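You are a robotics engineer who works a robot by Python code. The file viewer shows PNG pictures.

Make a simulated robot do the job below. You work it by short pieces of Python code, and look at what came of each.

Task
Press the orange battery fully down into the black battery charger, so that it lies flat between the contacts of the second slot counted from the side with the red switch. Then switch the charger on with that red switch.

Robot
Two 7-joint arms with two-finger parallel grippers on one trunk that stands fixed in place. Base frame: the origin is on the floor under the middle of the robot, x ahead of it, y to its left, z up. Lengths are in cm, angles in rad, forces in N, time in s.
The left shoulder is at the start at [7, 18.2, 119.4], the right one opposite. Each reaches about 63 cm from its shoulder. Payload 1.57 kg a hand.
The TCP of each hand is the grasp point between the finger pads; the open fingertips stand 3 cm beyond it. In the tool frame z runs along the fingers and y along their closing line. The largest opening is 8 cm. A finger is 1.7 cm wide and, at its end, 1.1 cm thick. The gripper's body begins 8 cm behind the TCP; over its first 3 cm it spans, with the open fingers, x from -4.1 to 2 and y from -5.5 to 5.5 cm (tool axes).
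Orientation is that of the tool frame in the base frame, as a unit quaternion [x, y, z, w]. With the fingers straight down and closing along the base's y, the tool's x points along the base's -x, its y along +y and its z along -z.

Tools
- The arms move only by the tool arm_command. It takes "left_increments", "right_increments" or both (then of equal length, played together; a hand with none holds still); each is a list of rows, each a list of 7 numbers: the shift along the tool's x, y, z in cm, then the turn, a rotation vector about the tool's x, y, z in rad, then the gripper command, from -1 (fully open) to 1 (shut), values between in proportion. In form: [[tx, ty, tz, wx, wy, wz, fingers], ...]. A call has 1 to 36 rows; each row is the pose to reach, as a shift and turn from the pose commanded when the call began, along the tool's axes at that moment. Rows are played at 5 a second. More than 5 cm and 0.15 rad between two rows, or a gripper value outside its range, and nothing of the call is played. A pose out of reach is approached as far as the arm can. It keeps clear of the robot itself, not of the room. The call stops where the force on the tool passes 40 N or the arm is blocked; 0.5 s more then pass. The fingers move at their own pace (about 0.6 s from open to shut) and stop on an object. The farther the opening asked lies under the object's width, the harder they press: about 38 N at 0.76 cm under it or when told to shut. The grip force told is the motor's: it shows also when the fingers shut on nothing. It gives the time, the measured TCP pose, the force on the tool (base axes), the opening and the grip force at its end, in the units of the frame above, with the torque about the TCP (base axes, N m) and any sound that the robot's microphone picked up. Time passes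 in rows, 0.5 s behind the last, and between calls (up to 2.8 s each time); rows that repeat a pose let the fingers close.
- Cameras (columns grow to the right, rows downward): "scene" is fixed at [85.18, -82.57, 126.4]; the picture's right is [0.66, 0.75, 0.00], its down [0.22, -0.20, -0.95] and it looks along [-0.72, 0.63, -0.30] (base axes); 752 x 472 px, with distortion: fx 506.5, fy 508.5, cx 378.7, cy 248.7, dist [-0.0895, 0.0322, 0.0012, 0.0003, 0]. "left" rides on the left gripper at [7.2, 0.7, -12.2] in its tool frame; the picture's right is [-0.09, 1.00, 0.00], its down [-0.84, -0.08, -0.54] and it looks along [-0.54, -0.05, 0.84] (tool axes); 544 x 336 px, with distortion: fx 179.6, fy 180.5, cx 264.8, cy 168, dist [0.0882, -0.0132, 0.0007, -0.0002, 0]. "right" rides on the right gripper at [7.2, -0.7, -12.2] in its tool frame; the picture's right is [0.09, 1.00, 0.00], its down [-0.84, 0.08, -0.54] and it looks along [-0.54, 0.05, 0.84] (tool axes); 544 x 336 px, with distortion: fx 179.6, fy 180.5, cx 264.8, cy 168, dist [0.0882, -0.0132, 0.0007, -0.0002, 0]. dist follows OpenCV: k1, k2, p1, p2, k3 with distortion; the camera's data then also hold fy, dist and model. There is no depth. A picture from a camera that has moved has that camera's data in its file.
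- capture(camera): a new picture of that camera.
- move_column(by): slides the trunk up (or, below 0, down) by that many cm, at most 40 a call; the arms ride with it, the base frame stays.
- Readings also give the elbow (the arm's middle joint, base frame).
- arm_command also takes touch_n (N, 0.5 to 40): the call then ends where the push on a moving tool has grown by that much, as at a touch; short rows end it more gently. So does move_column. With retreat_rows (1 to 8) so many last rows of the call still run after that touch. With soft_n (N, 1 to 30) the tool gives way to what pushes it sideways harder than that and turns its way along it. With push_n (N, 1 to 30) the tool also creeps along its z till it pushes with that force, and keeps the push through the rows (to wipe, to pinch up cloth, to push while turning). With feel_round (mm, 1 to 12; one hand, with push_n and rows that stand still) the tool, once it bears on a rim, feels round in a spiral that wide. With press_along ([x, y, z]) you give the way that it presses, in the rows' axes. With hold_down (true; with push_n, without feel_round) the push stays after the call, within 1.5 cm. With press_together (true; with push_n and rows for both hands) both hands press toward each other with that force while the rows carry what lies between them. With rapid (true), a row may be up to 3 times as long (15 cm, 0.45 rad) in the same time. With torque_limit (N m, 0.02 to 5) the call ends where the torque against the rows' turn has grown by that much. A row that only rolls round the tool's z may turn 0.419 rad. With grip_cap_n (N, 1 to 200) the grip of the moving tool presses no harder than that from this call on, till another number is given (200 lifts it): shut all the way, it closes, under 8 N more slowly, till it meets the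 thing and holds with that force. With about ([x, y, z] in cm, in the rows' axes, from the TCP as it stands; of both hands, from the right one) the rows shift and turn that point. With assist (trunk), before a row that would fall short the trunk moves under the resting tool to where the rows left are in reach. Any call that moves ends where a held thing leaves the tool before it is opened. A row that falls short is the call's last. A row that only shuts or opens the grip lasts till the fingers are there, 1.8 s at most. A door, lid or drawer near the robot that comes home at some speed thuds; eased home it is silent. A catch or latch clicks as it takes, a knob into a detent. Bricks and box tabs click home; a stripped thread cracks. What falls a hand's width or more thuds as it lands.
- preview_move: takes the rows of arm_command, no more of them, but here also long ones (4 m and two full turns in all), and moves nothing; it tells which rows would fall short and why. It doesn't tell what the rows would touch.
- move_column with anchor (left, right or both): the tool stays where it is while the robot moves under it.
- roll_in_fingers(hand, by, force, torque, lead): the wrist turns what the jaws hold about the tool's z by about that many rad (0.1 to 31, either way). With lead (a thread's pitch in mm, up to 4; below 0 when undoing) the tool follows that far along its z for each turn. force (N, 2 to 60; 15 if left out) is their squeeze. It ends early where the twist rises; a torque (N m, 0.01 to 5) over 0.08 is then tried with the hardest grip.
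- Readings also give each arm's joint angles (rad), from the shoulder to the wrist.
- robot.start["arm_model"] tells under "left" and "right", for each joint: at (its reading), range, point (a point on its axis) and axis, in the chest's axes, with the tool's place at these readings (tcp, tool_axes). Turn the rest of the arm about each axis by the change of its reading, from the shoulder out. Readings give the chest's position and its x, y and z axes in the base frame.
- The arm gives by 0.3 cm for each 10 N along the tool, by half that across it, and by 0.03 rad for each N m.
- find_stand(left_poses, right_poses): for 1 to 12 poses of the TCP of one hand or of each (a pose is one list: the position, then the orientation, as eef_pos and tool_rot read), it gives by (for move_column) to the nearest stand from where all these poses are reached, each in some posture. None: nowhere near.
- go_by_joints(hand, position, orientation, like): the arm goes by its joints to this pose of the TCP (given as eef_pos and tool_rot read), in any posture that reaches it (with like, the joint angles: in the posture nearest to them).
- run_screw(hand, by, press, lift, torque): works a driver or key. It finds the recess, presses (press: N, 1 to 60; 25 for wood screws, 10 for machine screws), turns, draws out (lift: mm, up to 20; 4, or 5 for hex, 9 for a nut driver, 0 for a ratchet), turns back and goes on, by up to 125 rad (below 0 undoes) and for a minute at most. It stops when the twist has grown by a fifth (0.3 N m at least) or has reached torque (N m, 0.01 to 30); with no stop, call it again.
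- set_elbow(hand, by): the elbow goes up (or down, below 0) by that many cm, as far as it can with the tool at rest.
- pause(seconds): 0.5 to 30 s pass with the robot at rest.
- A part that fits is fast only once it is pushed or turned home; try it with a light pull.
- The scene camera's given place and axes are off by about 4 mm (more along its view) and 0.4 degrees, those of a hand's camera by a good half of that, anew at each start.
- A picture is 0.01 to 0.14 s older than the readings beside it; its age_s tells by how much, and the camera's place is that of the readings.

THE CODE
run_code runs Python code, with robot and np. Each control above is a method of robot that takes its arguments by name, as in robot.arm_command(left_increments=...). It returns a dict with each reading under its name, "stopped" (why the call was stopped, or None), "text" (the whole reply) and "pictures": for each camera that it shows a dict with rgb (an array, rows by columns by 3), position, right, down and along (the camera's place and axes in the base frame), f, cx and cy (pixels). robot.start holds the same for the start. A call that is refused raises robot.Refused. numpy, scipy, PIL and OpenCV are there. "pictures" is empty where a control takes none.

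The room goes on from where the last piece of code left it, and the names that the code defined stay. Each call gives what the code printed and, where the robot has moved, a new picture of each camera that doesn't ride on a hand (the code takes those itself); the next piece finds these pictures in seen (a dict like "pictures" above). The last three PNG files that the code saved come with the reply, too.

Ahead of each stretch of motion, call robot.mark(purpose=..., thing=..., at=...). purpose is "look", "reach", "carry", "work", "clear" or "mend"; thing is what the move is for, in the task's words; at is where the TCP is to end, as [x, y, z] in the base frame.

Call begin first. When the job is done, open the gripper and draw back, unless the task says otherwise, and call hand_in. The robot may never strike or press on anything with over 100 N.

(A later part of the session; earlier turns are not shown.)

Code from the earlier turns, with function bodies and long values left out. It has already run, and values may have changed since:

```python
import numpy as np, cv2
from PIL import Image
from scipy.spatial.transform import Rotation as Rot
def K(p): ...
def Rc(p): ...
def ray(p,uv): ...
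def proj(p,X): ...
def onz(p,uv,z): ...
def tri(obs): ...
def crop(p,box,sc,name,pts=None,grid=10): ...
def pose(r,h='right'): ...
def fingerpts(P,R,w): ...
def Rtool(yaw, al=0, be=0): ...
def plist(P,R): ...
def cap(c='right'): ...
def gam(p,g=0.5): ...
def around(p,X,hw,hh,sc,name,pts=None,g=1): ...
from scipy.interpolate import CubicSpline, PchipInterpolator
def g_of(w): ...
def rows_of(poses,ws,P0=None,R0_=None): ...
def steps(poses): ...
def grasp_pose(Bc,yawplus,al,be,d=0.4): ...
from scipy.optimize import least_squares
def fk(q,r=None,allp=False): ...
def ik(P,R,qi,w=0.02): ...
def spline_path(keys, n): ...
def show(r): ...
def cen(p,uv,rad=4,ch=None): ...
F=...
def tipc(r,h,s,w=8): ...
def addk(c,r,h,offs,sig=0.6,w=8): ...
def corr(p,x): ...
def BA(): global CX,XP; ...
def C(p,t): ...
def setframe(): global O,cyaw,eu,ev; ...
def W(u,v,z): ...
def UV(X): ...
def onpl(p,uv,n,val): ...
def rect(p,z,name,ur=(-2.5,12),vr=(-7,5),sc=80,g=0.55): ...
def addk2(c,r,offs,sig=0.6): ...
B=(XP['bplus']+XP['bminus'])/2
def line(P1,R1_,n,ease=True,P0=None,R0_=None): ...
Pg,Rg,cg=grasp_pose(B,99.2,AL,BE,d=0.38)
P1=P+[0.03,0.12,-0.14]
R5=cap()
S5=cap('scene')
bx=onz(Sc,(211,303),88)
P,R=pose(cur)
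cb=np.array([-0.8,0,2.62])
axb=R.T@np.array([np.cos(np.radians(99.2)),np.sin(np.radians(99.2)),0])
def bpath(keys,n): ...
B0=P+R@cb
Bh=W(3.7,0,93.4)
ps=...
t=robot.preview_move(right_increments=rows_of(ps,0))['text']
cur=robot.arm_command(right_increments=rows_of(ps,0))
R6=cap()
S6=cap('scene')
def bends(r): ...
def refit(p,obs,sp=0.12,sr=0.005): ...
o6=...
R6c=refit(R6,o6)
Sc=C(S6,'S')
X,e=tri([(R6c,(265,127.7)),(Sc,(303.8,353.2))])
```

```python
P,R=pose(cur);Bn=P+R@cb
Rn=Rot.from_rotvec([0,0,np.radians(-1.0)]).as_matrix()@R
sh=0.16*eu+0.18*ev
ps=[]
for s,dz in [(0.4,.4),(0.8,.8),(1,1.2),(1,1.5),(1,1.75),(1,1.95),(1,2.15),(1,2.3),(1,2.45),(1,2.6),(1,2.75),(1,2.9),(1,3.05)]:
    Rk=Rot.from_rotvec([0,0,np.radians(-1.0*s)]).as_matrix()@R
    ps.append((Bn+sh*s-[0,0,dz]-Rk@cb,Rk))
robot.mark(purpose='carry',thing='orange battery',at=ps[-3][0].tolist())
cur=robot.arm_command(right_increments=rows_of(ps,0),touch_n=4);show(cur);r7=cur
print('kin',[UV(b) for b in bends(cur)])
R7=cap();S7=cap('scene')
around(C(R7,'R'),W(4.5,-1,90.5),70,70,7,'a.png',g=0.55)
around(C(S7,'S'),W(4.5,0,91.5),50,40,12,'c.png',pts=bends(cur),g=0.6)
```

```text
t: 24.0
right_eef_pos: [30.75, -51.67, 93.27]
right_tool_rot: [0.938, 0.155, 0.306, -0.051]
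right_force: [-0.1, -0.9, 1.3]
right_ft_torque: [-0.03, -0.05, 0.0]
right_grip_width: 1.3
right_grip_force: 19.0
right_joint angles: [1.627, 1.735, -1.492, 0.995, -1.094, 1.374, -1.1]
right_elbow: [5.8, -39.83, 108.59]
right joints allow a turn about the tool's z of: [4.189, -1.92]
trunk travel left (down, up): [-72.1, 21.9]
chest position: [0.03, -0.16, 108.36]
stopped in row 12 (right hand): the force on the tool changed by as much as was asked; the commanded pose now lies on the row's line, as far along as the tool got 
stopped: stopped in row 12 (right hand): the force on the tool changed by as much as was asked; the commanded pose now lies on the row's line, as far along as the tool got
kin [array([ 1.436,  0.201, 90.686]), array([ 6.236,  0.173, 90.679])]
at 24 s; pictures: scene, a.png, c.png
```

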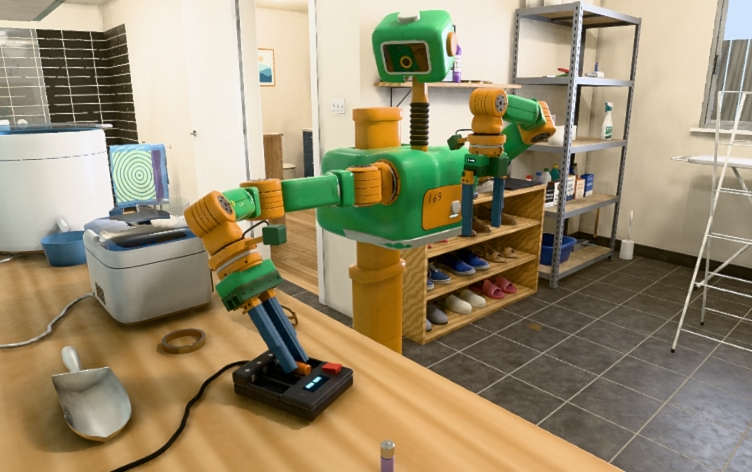

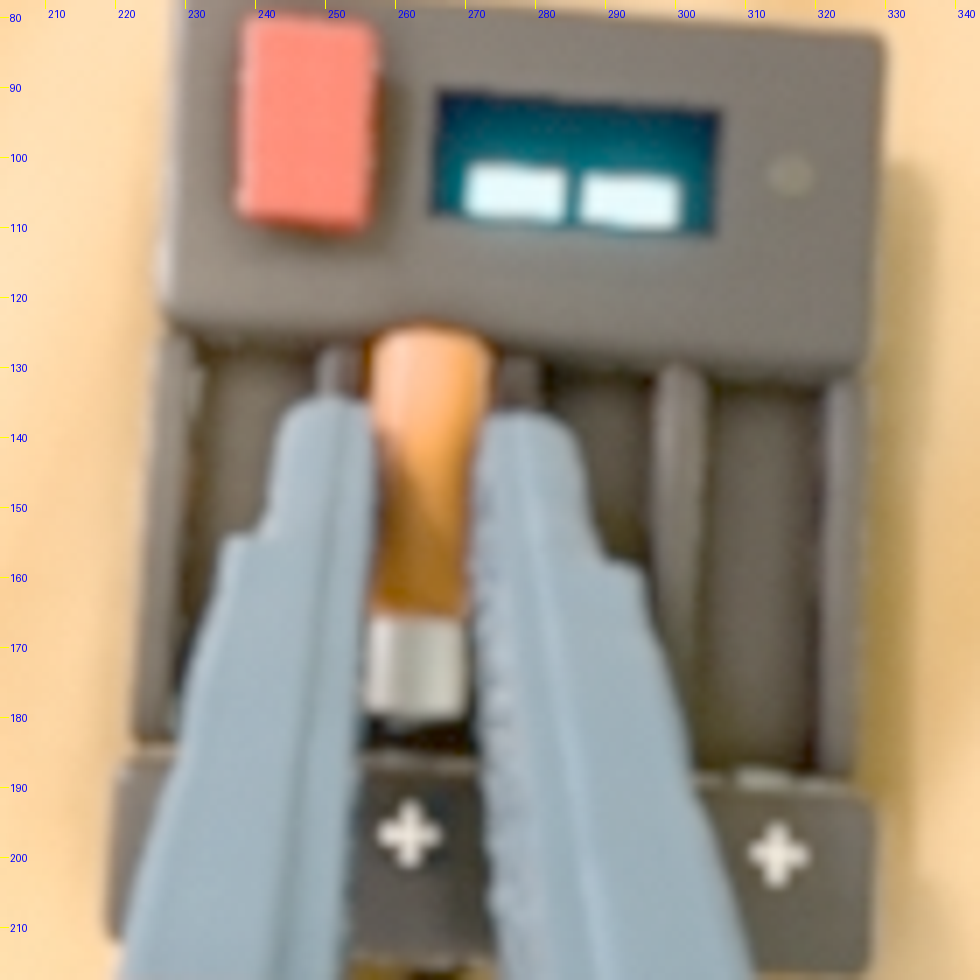

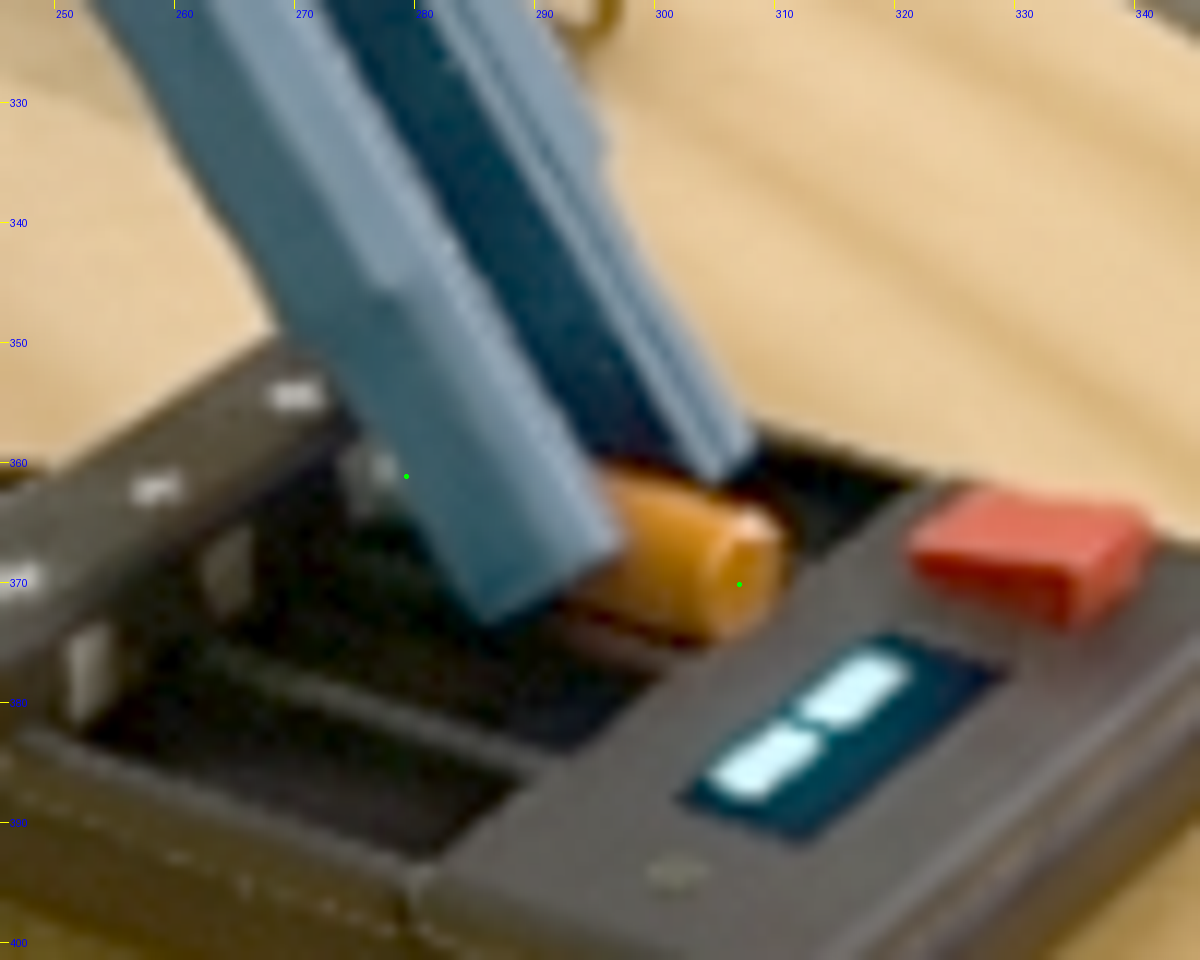

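```python
o7=[('plus2',cen(R7,(262,196.5),5.5)),('plus4',cen(R7,(314.7,199.5),5.5)),('d1',cen(R7,(277.2,104.8),8,0)),('d2',cen(R7,(293.6,106),8,0)),('led',cen(R7,(316.5,102.4),4.5,1))];print(o7)
R7c=refit(R7,o7);Sc=C(S7,'S')
X,e=tri([(R7c,(265,126.5)),(Sc,(307.6,369.2))]);print('minus',UV(X),e)
for uv in [(262.8,179.3),(262.5,181.7),(262.9,165.2)]: print(UV(onz(R7c,uv,90.7)))
print('wall',[UV(onz(R7c,uv,90.55)) for uv in [(237,124.5),(288,127.5),(312,129)]])
print('contact',UV(onz(R7c,(312.5,187.5),90.9)))
crop(gam(R7,0.4),(222,112,332,145),12,'a.png')
crop(gam(R7,0.4),(222,165,332,200),12,'b.png')
crop(gam(S7,0.45),(265,345,320,385),20,'c.png')
```

```text
[('plus2', (np.float64(261.68), np.float64(196.9))), ('plus4', (np.float64(314.66), np.float64(199.71))), ('d1', (np.float64(277.3), np.float64(105.04))), ('d2', (np.float64(293.52), np.float64(106.37))), ('led', (np.float64(316.34), np.float64(102.49)))]
refit [-0.065  0.008  0.032  0.001 -0.001  0.004] [ 0.3 -0.3 -0.6  0.2 -1.  -0.1  0.6  0.1  0.6  0.1 -0.5  0.1  0.3  0.2
 -0.3  0.7]
minus [ 6.376  0.104 90.901] [array([-0., -0.]), array([-0.,  0.])]
[ 1.51   0.011 90.7  ]
[ 1.289  0.026 90.7  ]
[ 2.809  0.078 90.7  ]
wall [array([ 6.459,  2.715, 90.55 ]), array([ 6.539, -2.103, 90.55 ]), array([ 6.55 , -4.406, 90.55 ])]
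contact [ 1.037 -4.593 90.9  ]
at 24 s; pictures: a.png, b.png, c.png
```

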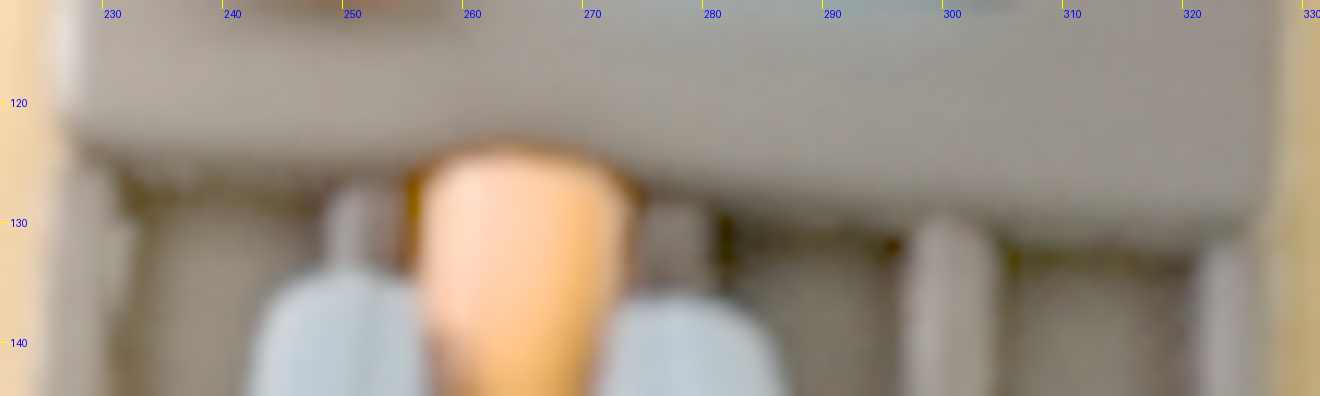

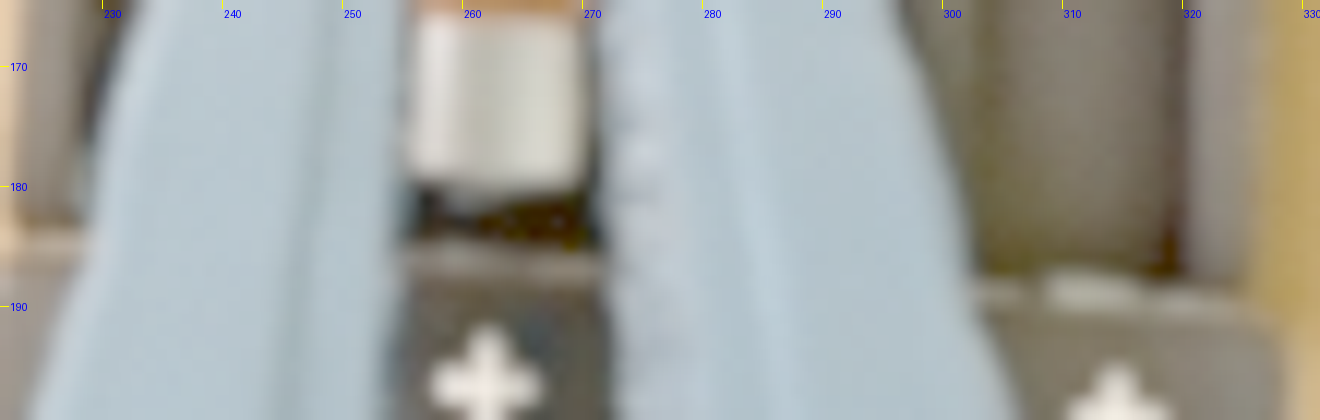

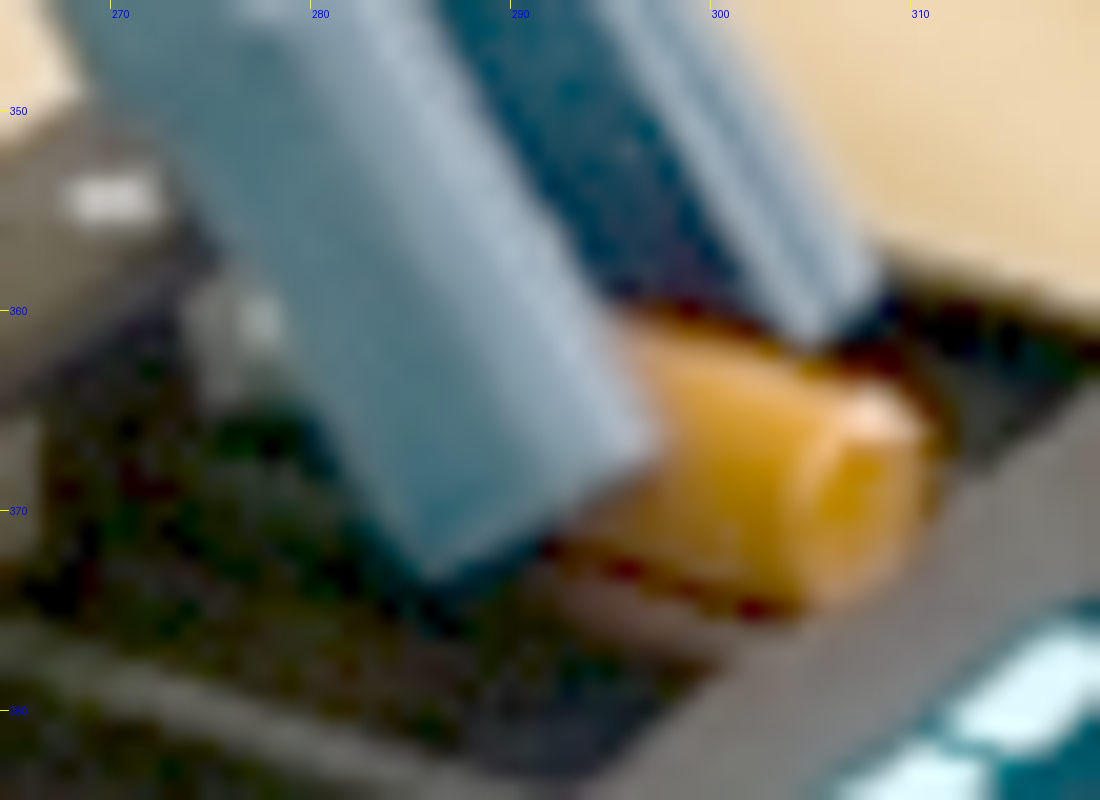

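```python
P,R=pose(cur)
ps=[(P-eu*d+[0,0,0.02],R) for d in (0.08,0.15,0.2)]
robot.mark(purpose='carry',thing='orange battery',at=ps[-1][0].tolist())
cur=robot.arm_command(right_increments=rows_of(ps,0),touch_n=3);show(cur);r8=cur
print('kin',[UV(b) for b in bends(cur)])
R8=cap();S8=cap('scene')
crop(gam(R8,0.55),(204,78,344,218),7,'a.png')
crop(gam(S8,0.45),(265,345,320,385),20,'c.png')
```

```text
t: 24.9
right_eef_pos: [30.7, -51.76, 93.3]
right_tool_rot: [0.938, 0.155, 0.307, -0.051]
right_force: [0.1, -0.2, 0.5]
right_ft_torque: [-0.04, -0.01, -0.02]
right_grip_width: 1.29
right_grip_force: 19.3
right_joint angles: [1.627, 1.738, -1.491, 0.991, -1.093, 1.377, -1.103]
right_elbow: [5.8, -39.83, 108.59]
right joints allow a turn about the tool's z of: [4.189, -1.92]
trunk travel left (down, up): [-72.1, 21.9]
chest position: [0.07, -0.19, 108.36] 
stopped: None
kin [array([ 1.363,  0.133, 90.713]), array([ 6.163,  0.103, 90.715])]
at 25 s; pictures: scene, a.png, c.png
```

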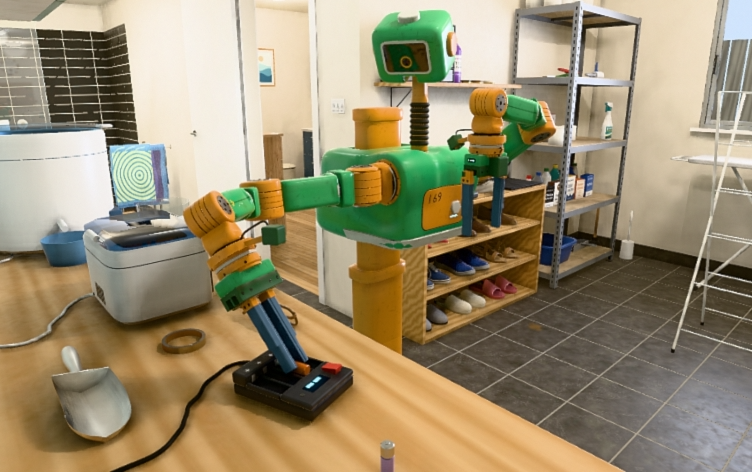

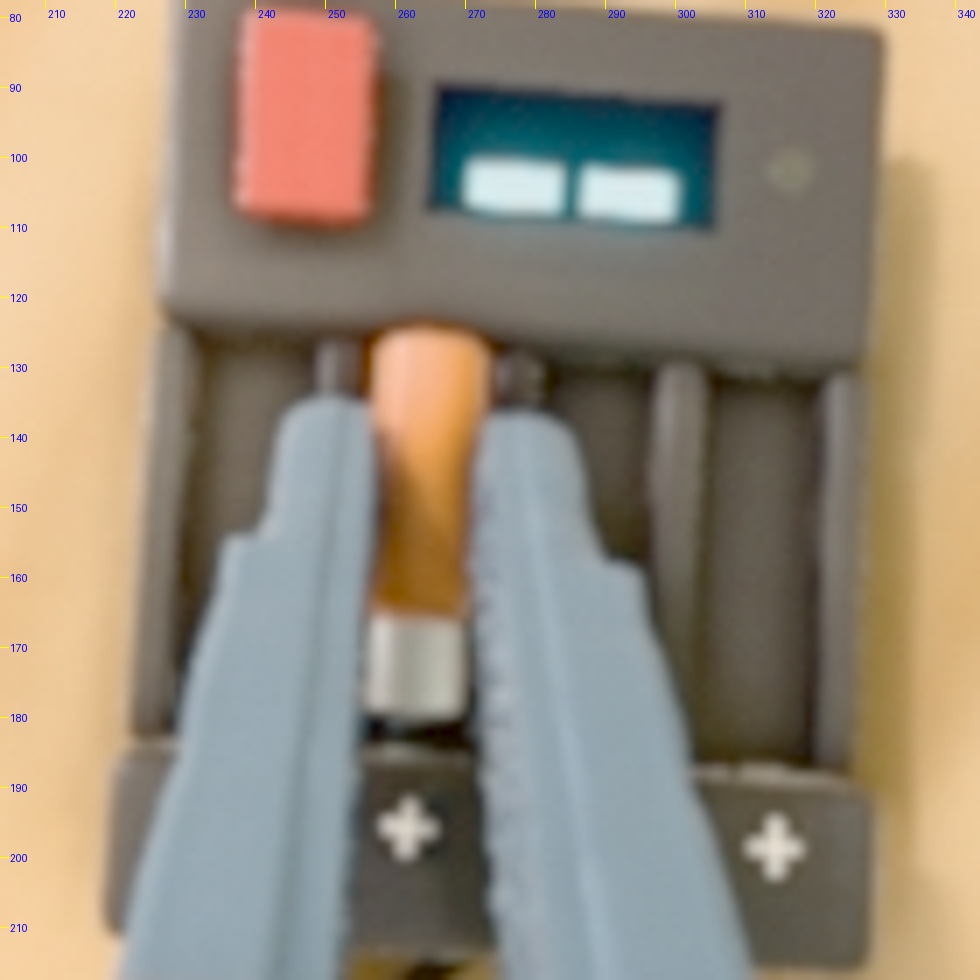

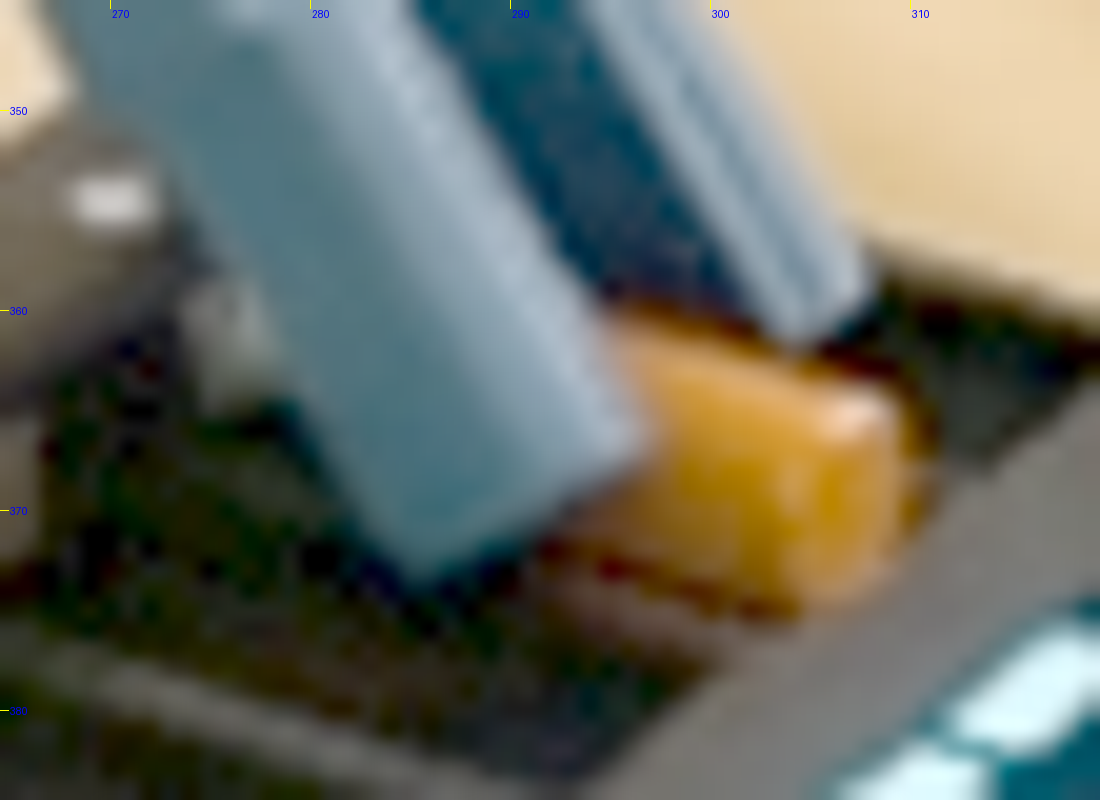

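```python
ct=np.array([-0.85,0,3.0])   # low fingertip edge
P,R=pose(cur);T0=P+R@ct;print(UV(T0))
ps=[(P,R)]
for s in np.linspace(0,1,5)[1:]:
    Rk=R@Rot.from_rotvec([0,-np.radians(12*s**1.5),0]).as_matrix()
    ps.append((T0+[0,0,2.2*s]-Rk@ct,Rk))
print(ps[-1][1][:,2],steps(ps))
t=robot.preview_move(right_increments=rows_of(ps,2.3))['text'];print(t);assert 'every row' in t and ps[-1][1][2,2]<-0.9
robot.mark(purpose='clear',thing='orange battery',at=ps[-1][0].tolist())
cur=robot.arm_command(right_increments=rows_of(ps,2.3));show(cur);r9=cur
R9=cap();S9=cap('scene')
around(C(R9,'R'),W(4.5,-1,90.5),65,65,8,'a.png',g=0.55)
crop(gam(S9,0.45),(265,345,320,385),20,'c.png')
```

```text
[ 3.948  0.116 90.378]
[ 0.389  0.133 -0.912] (np.float64(0.6331528303010657), 0.07340455792175327)
every row is in reach
t: 26.5
right_eef_pos: [31.21, -51.48, 95.71]
right_tool_rot: [0.965, 0.158, 0.208, -0.037]
right_force: [0.9, -0.3, 0.4]
right_ft_torque: [-0.01, 0.0, 0.0]
right_grip_width: 2.29
right_grip_force: 0.2
right_joint angles: [1.676, 1.559, -1.269, 0.904, -1.464, 1.649, -0.951]
right_elbow: [9.38, -39.96, 109.36]
right joints allow a turn about the tool's z of: [3.84, -1.92]
trunk travel left (down, up): [-72.1, 21.9]
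chest position: [0.32, -0.28, 108.33] 
stopped: None
at 27 s; pictures: scene, a.png, c.png
```

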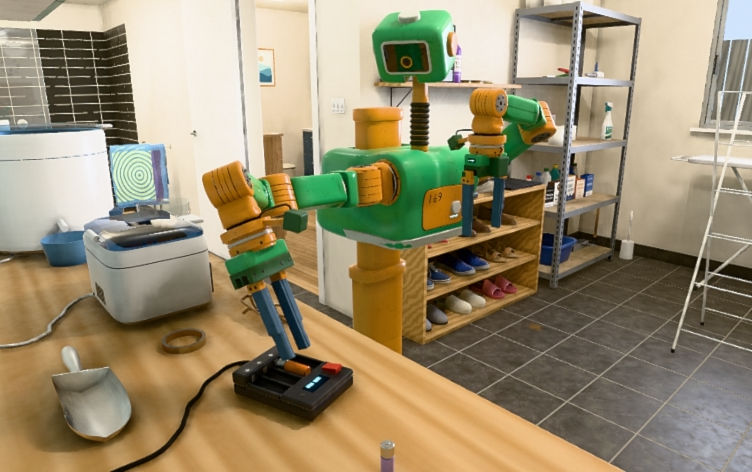

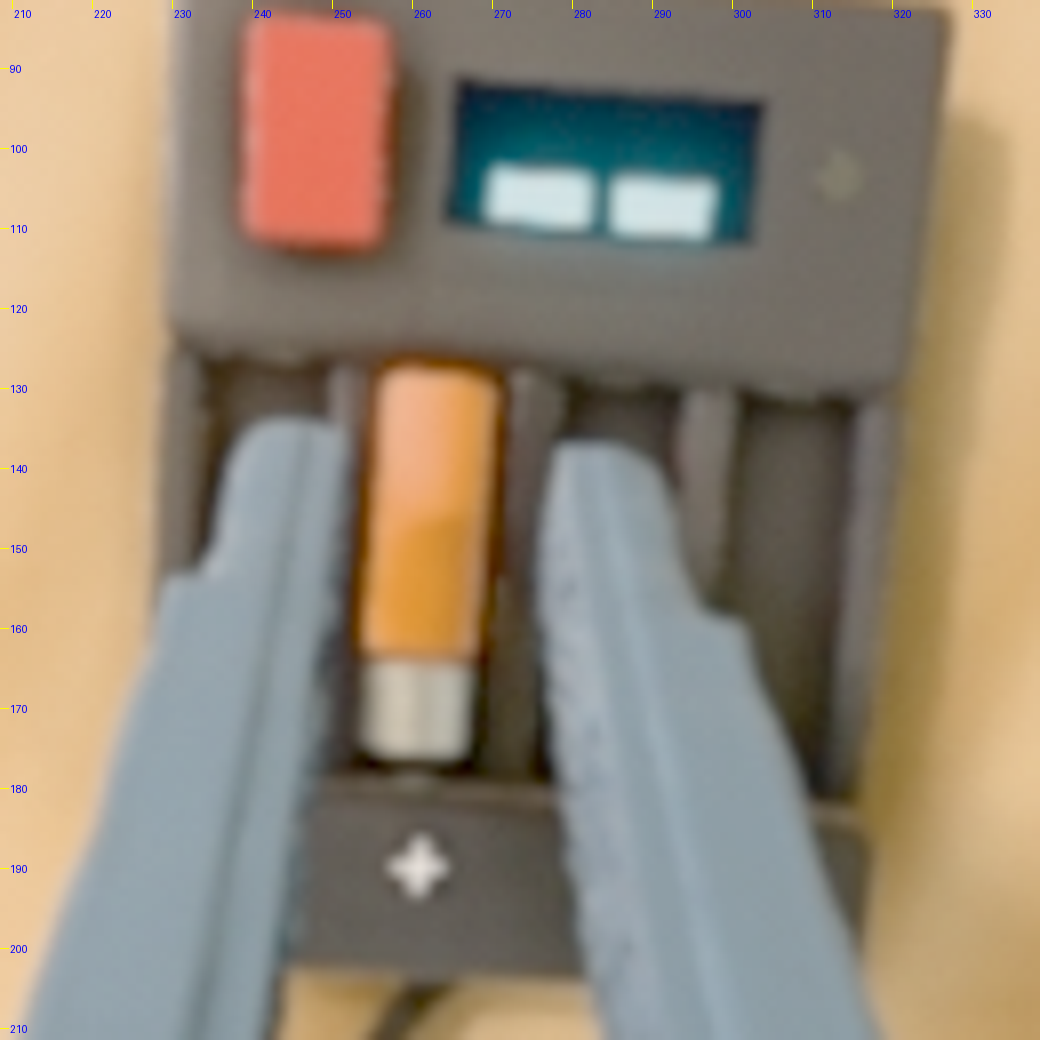

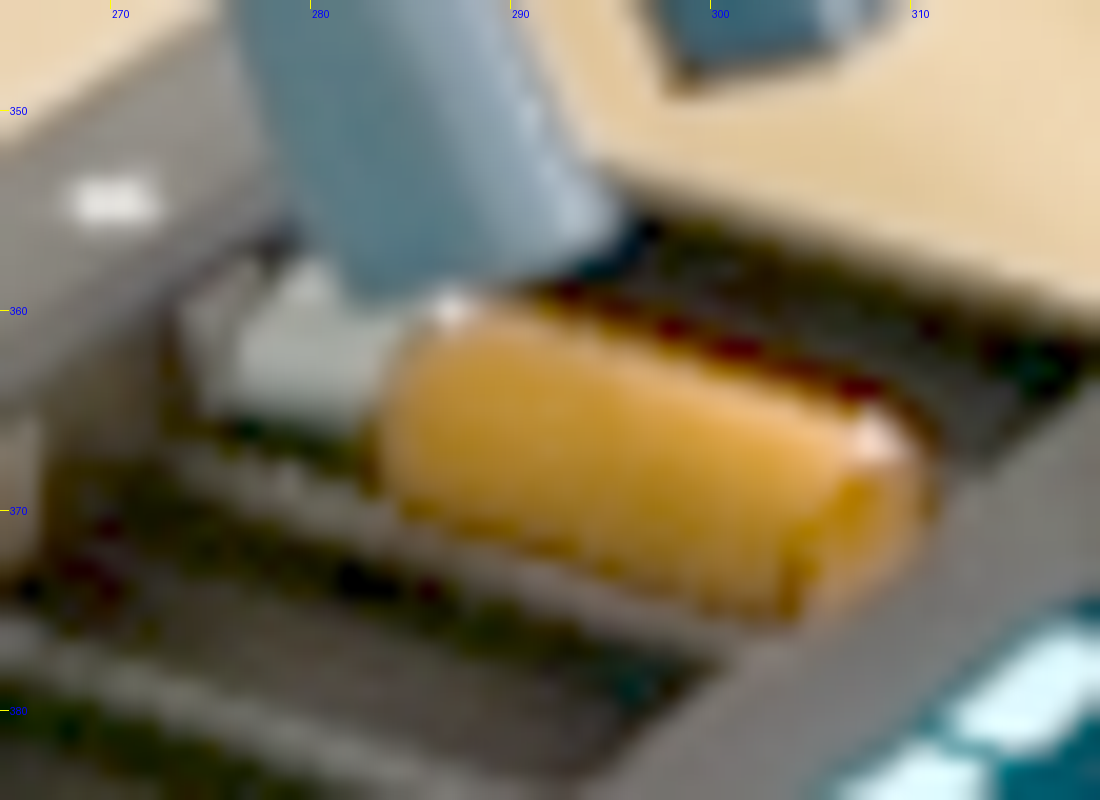

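```python
def feats(p,keys):
    pc=C(p,'R');o=[]
    for k in keys:
        uv=proj(pc,XP[k])[0];sc=np.linalg.norm(proj(pc,XP[k]+ev)[0]-uv)
        o.append((k,cen(p,uv,*{'p':(0.5*sc,2),'d':(0.77*sc,0),'l':(0.43*sc,1)}[k[0]])))
    return o
R9c=refit(R9,feats(R9,['plus2','d1','d2','led']));Sc=C(S9,'S')
X,e=tri([(R9c,(263.4,127.8)),(Sc,(307.4,370.5))]);print('minus',UV(X),e)
X,e=tri([(R9c,(260.5,175.6)),(Sc,(279.4,362.6))]);print('plus',UV(X),e)
def topline(S):
    # height of the battery's upper silhouette along the slot
    out=[];p=C(S,'S');im=S['rgb'].astype(np.float32).mean(2)
    for u in (3.0,3.5,4,4.5,5,5.5):
        zs=np.arange(90.6,92.2,0.01);m=proj(p,[W(u,0.05,z) for z in zs]).astype(np.float32)
        g=cv2.remap(im,m[None,:,0],m[None,:,1],cv2.INTER_CUBIC)[0];g=np.convolve(np.gradient(g),np.ones(9)/9,'same')
        out.append(round(float(zs[np.argmin(g)]),2))
    return out
print(topline(S9),topline(S8))
def cyl(a,b,r=0.7):
    return np.array([c+r*(np.cos(t)*ev+np.sin(t)*np.array([0,0,1])) for c in (a,b,a+(b-a)*0.27) for t in np.linspace(0,2*np.pi,16,endpoint=False)])
crop(gam(S9,0.45),(265,345,320,385),20,'c.png',proj(Sc,cyl(W(1.4,0.05,90.5),W(6.3,0.05,90.5))))
```

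```text
refit [ 0.037 -0.008  0.01  -0.     0.     0.001] [ 0.1  0.1 -0.6 -0.5  1.5 -0.3 -0.9  0.7  0.3 -0.1  0.1 -0.   0.   0.2]
minus [ 6.331  0.175 90.661] [array([0.2, 0.3]), array([ 0.3, -0. ])]
plus [ 1.36   0.192 90.455] [array([-0.3, -0.4]), array([-0.4, -0. ])]
[91.5, 91.5, 91.5, 91.5, 91.49, 91.49] [91.76, 91.92, 91.95, 91.65, 91.65, 91.73]
at 27 s; pictures: c.png
```

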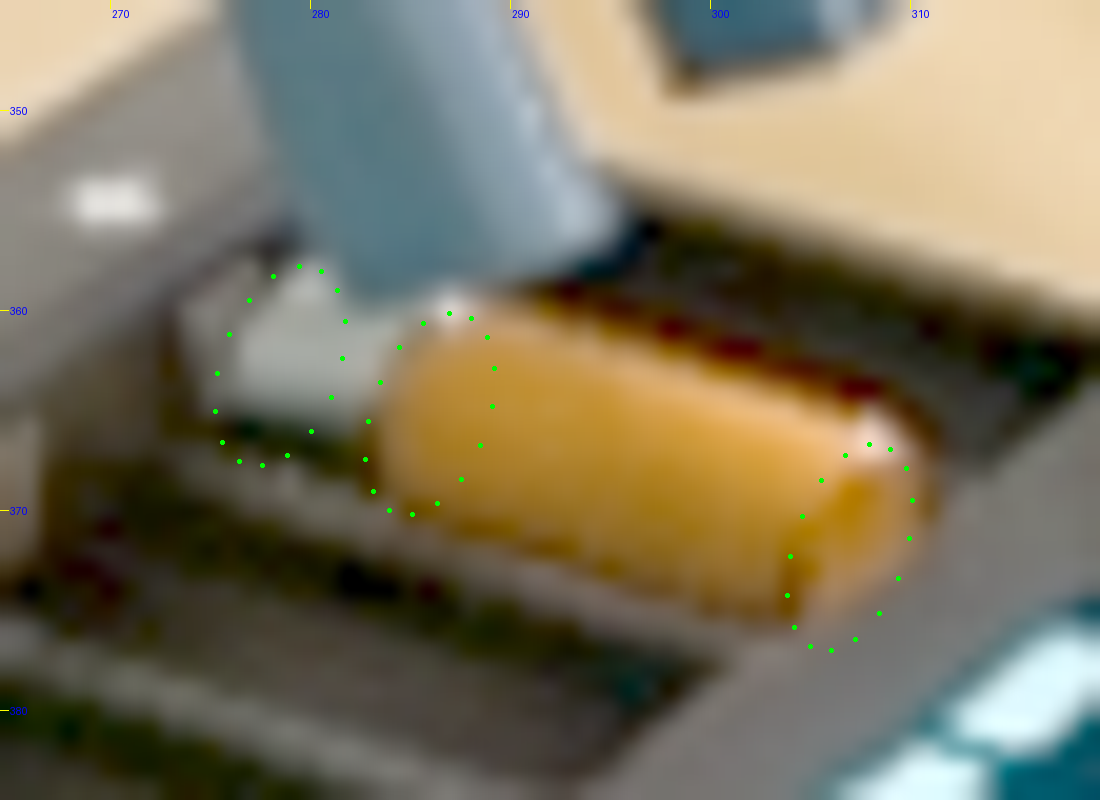

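```python
P,R=pose(cur);T0=P+R@ct;print(UV(T0))
Rp=Rtool(cyaw-0.5,-15,0);rv=Rot.from_matrix(R.T@Rp).as_rotvec()
T1=W(3.8,0.12,91.9)
ps=[]
for s in np.linspace(0,1,6)[1:]:
    Rk=R@Rot.from_rotvec(rv*s).as_matrix();ps.append((T0+(T1-T0)*s**1.5-Rk@ct,Rk))
for z in np.arange(91.7,90.05,-0.16): ps.append((W(3.8+0.12*max(0,91.3-z),0.12,z)-Rp@ct,Rp))
t=robot.preview_move(right_increments=rows_of(ps,0))['text'];print(t);assert 'every row' in t
robot.mark(purpose='work',thing='orange battery',at=(W(3.8,0.12,91.2)-Rp@ct).tolist())
cur=robot.arm_command(right_increments=rows_of(ps,0),touch_n=18);show(cur);r10=cur
P,R=pose(cur);print('tip',UV(P+R@ct))
R10=cap();S10=cap('scene')
around(C(R10,'R'),W(4.5,-1,90.5),70,70,7,'a.png',g=0.55)
crop(gam(S10,0.45),(265,345,320,385),20,'c.png',proj(Sc,cyl(W(1.4,0.05,90.5),W(6.3,0.05,90.5))));print(topline(S10))
```

```text
[ 3.898  0.232 92.627]
every row is in reach
t: 30.1
right_eef_pos: [31.64, -51.37, 94.34]
right_tool_rot: [0.977, 0.167, 0.13, -0.017]
right_force: [0.7, -1.1, 3.7]
right_ft_torque: [-0.02, -0.05, 0.0]
right_grip_width: 0.0
right_grip_force: 19.0
right_joint angles: [1.662, 1.445, -1.274, 0.85, -1.613, 1.698, -0.923]
right_elbow: [11.91, -39.35, 109.24]
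right joints allow a turn about the tool's z of: [3.84, -1.92]
trunk travel left (down, up): [-72.1, 21.9]
chest position: [0.16, -0.14, 108.34]
stopped in row 15 (right hand): the force on the tool changed by as much as was asked; the commanded pose now lies on the row's line, as far along as the tool got 
stopped: stopped in row 15 (right hand): the force on the tool changed by as much as was asked; the commanded pose now lies on the row's line, as far along as the tool got
tip [ 3.834  0.15  91.222]
[91.44, 90.82, 90.84, 90.79, 92.15, 91.53]
at 30 s; pictures: scene, a.png, c.png
```

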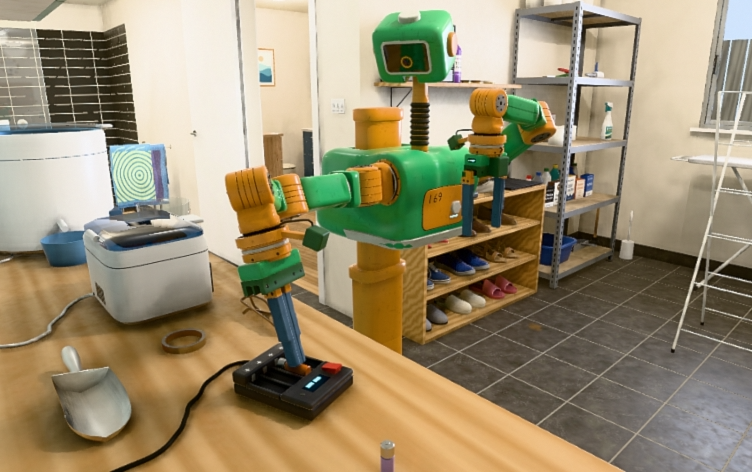

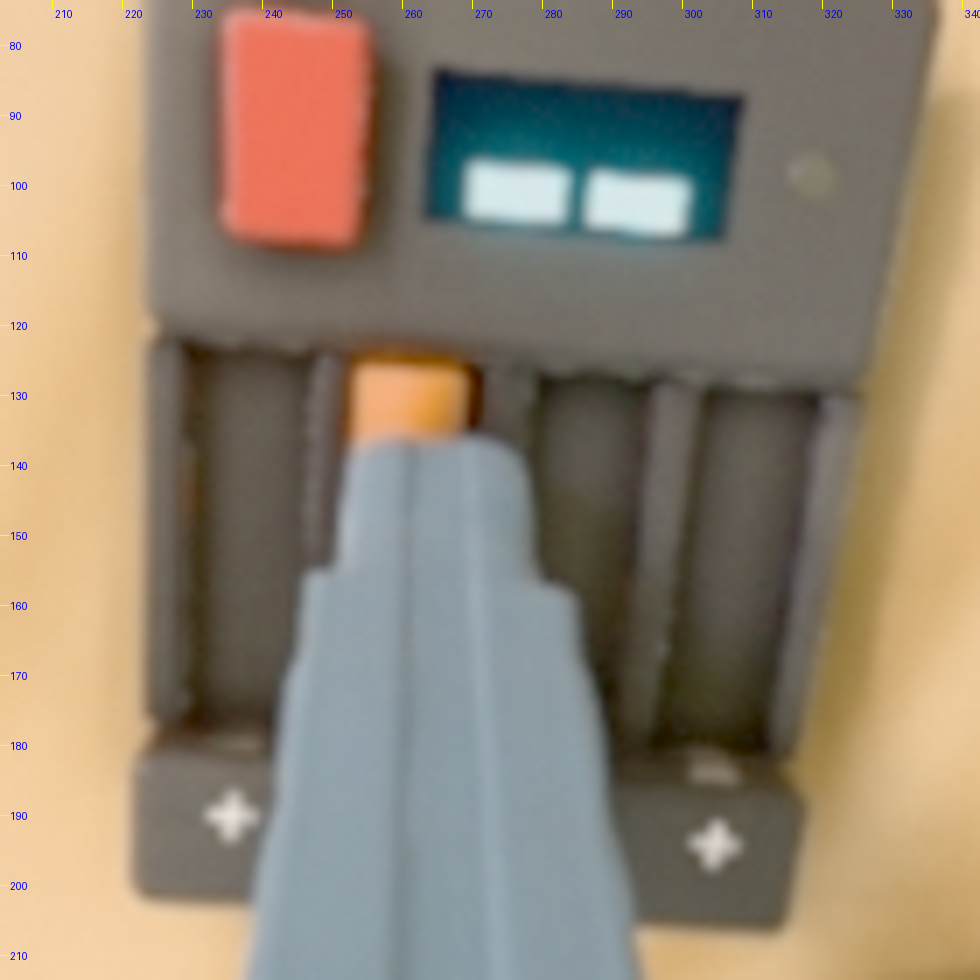

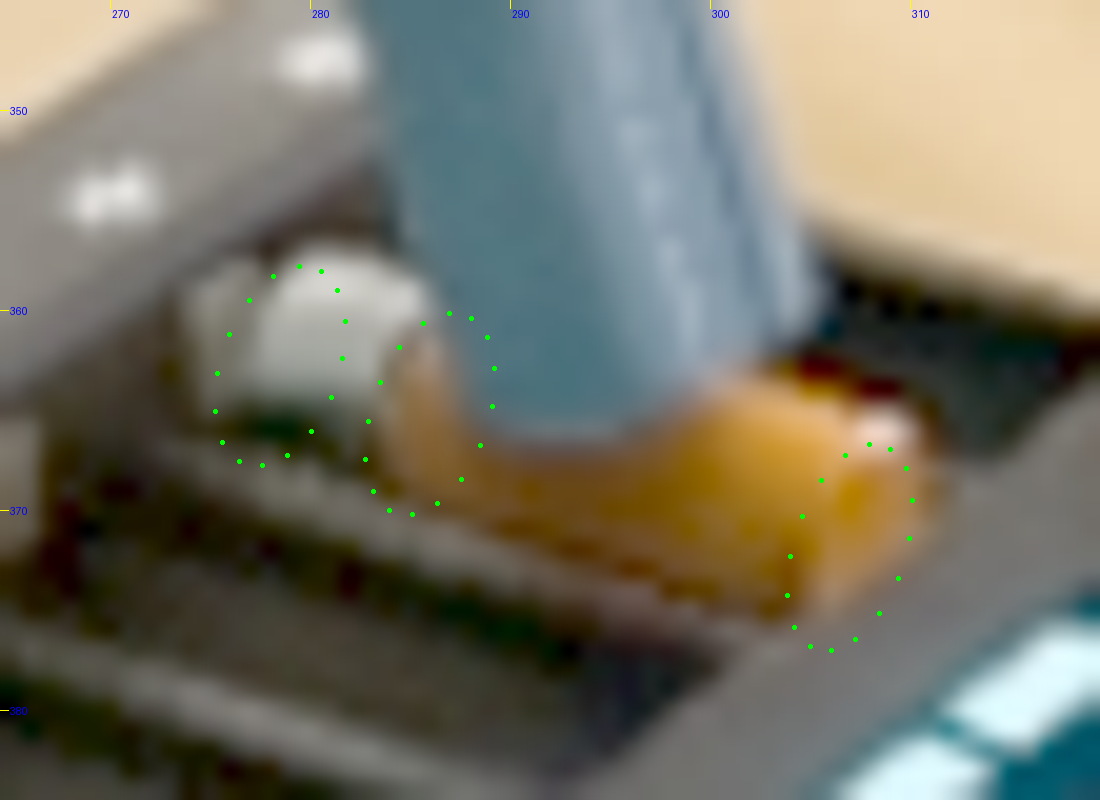

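```python
R10c=refit(R10,feats(R10,['plus1','plus4','d1','d2','led']));Sc=C(S10,'S')
for n,a,b in [('hi near',(255.5,77.5),(335.0,368.8)),('hi far',(234.5,75.5),(341,363.8)),('lo near',(253.5,108.5),(321.3,367.2)),('lo far',(234,106.5),(327,362.3))]:
    X,e=tri([(R10c,a),(Sc,b)]);print(n,UV(X),e)
crop(S10,(295,350,355,400),18,'c.png')
```

```text
refit [ 0.032 -0.13  -0.145  0.005  0.002  0.003] [ 0.5 -0.4 -0.5  0.9 -0.9 -0.5  0.7 -0.2  0.2 -0.   0.3 -1.1 -1.2  1.
  0.4  0.7]
hi near [10.136  1.038 91.549] [array([-0.3, -0.4]), array([-0.3,  0.1])]
hi far [10.076  2.689 91.458] [array([0.2, 0.4]), array([ 0.2, -0.1])]
lo near [ 7.835  1.093 91.107] [array([-0.5, -0.8]), array([-0.6,  0. ])]
lo far [ 7.759  2.735 91.016] [array([0.2, 0.3]), array([ 0.2, -0. ])]
at 30 s; pictures: c.png
```

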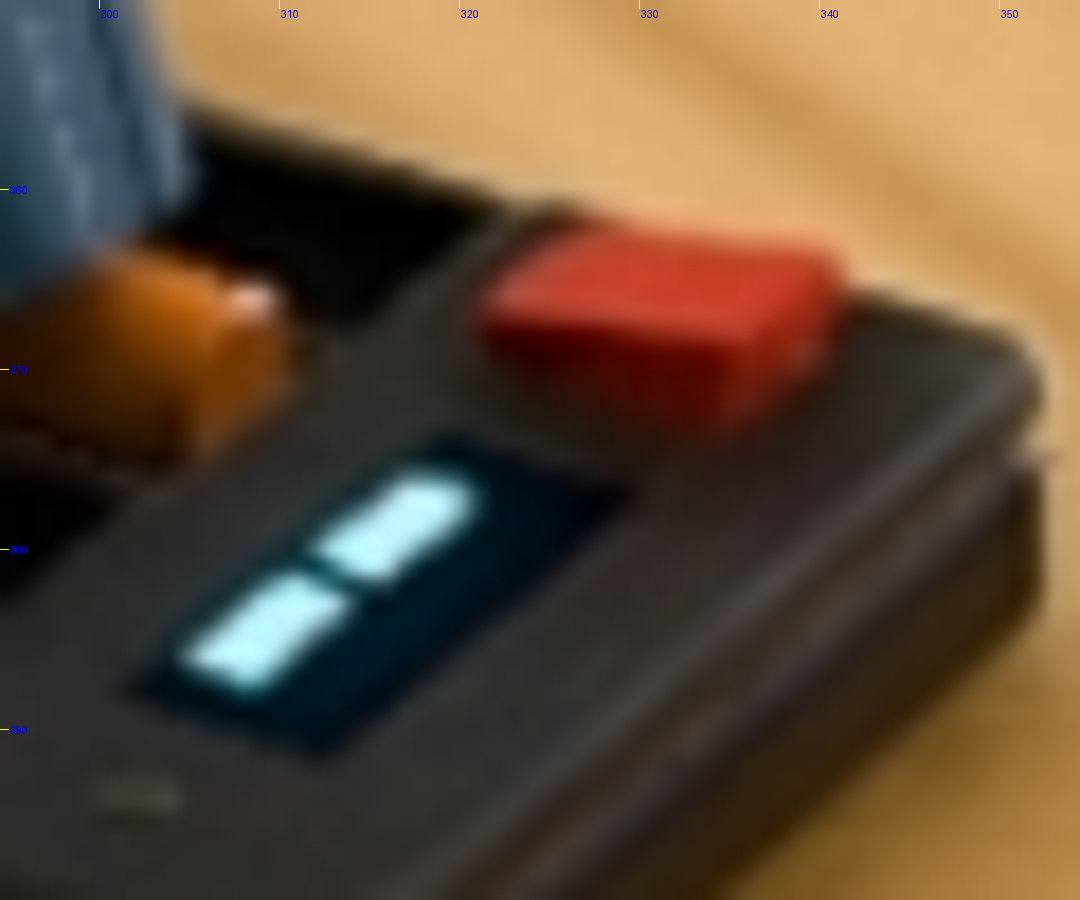

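```python
P,R=pose(cur);T0=P+R@ct
k=np.array([T0,T0+[0,0,1.0]+0.3*eu,W(6.8,1.0,93.0),W(9.5,1.85,92.6),W(9.78,1.92,92.1)])
f=PchipInterpolator([0,.2,.5,.8,1],k)
ps=[(f(s)-R@ct,R) for s in np.linspace(0,1,9)[1:]]
t=robot.preview_move(right_increments=rows_of(ps,0))['text'];print(t);assert 'every row' in t
robot.mark(purpose='reach',thing='red switch',at=ps[-1][0].tolist())
cur=robot.arm_command(right_increments=rows_of(ps,0));show(cur);r11=cur
P,R=pose(cur);print('tip',UV(P+R@ct))
R11=cap();S11=cap('scene');print(topline(S11))
around(C(R11,'R'),W(5.5,-1,90.5),70,70,7,'a.png',g=0.55)
crop(gam(S11,0.6),(265,335,360,400),12,'c.png',proj(Sc,fingerpts(P,R,0)))
```

```text
every row is in reach
t: 32.0
right_eef_pos: [36.73, -47.82, 95.09]
right_tool_rot: [0.978, 0.166, 0.127, -0.021]
right_force: [-0.7, -0.4, 1.0]
right_ft_torque: [-0.02, 0.02, -0.01]
right_grip_width: 0.0
right_grip_force: 19.1
right_joint angles: [1.66, 1.286, -1.253, 0.853, -1.641, 1.7, -0.764]
right_elbow: [15.02, -38.28, 110.1]
right joints allow a turn about the tool's z of: [3.665, -2.094]
trunk travel left (down, up): [-72.1, 21.9]
chest position: [0.33, -0.32, 108.27] 
stopped: None
tip [ 9.802  1.828 91.972]
[91.51, 91.5, 91.54, 91.52, 91.51, 91.59]
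at 32 s; pictures: scene, a.png, c.png
```

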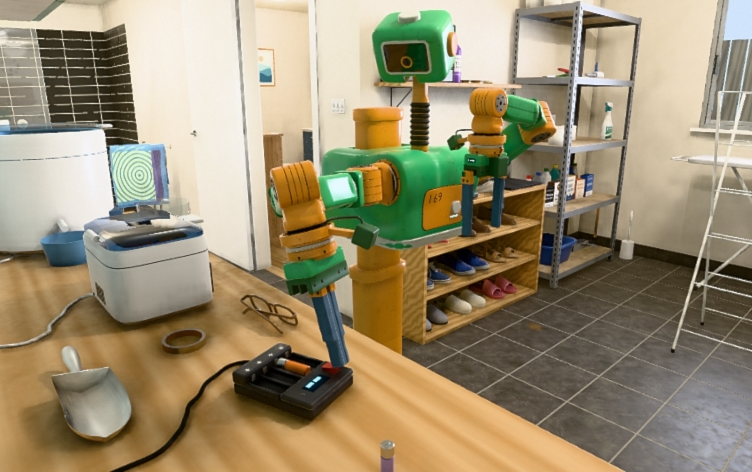

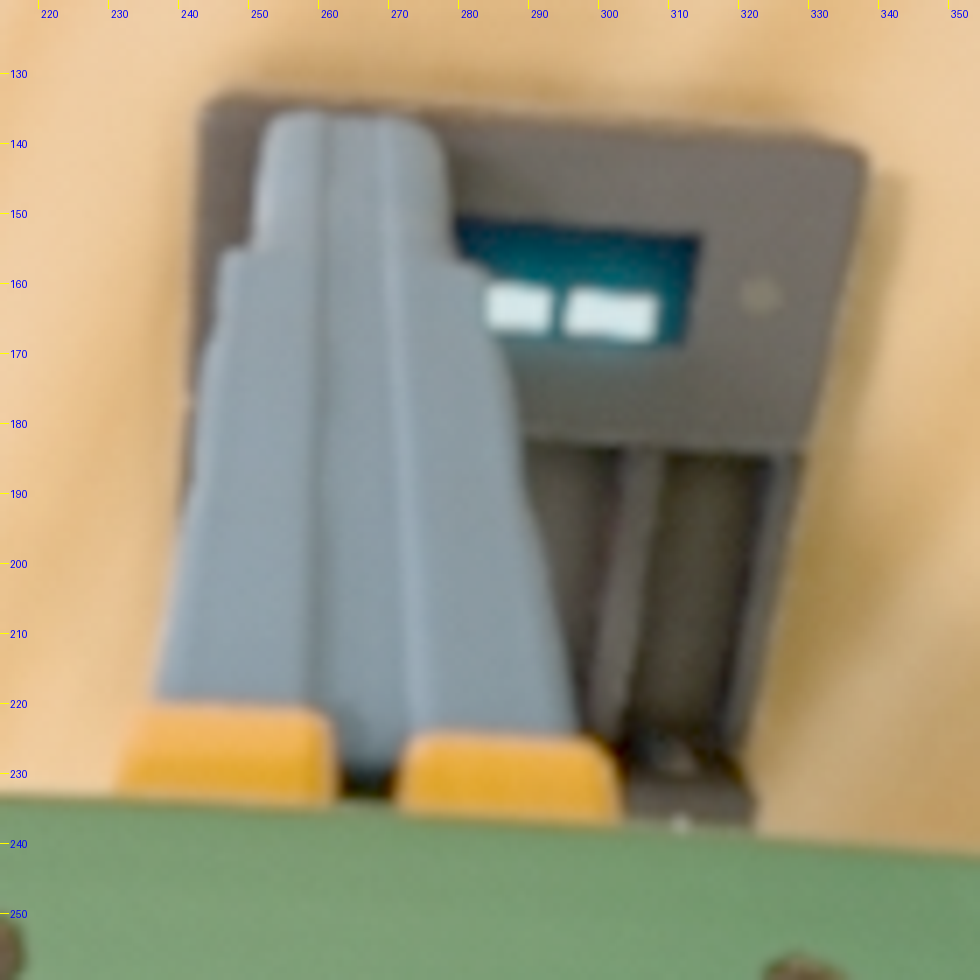

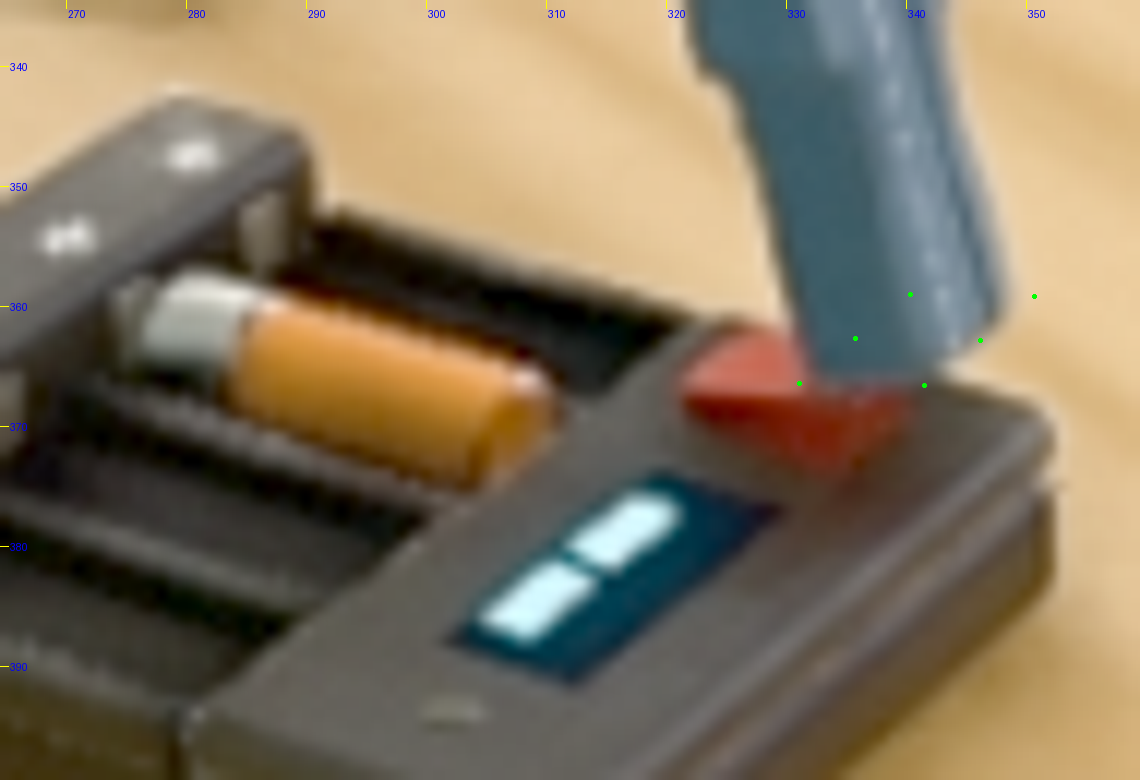

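```python
P,R=pose(cur)
ps=[(P-[0,0,dz]+0.1*max(0,dz-0.6)*eu,R) for dz in np.linspace(0.2,1.5,10)]
robot.mark(purpose='work',thing='red switch',at=(P-[0,0,0.9]).tolist())
cur=robot.arm_command(right_increments=rows_of(ps,0),touch_n=10);show(cur);r12=cur
P,R=pose(cur);print('tip',UV(P+R@ct))
R12=cap();S12=cap('scene');print(topline(S12))
around(C(R12,'R'),W(5.5,-1,90.5),70,70,7,'a.png',g=0.55)
crop(gam(S12,0.6),(265,335,360,400),12,'c.png')
```

```text
t: 34.2
right_eef_pos: [36.67, -47.9, 94.42]
right_tool_rot: [0.977, 0.166, 0.13, -0.019]
right_force: [-0.2, 0.1, 2.3]
right_ft_torque: [-0.04, -0.04, 0.02]
right_grip_width: 0.0
right_grip_force: 18.9
right_joint angles: [1.627, 1.304, -1.253, 0.881, -1.62, 1.669, -0.757]
right_elbow: [14.66, -38.52, 109.42]
right joints allow a turn about the tool's z of: [3.665, -2.094]
trunk travel left (down, up): [-72.1, 21.9]
chest position: [0.31, -0.29, 108.27]
heard: click
stopped in row 8 (right hand): the force on the tool changed by as much as was asked; the commanded pose now lies on the row's line, as far along as the tool got 
stopped: stopped in row 8 (right hand): the force on the tool changed by as much as was asked; the commanded pose now lies on the row's line, as far along as the tool got
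tip [ 9.736  1.757 91.302]
[91.63, 91.55, 91.54, 91.61, 91.61, 91.6]
at 34 s; pictures: scene, a.png, c.png
```

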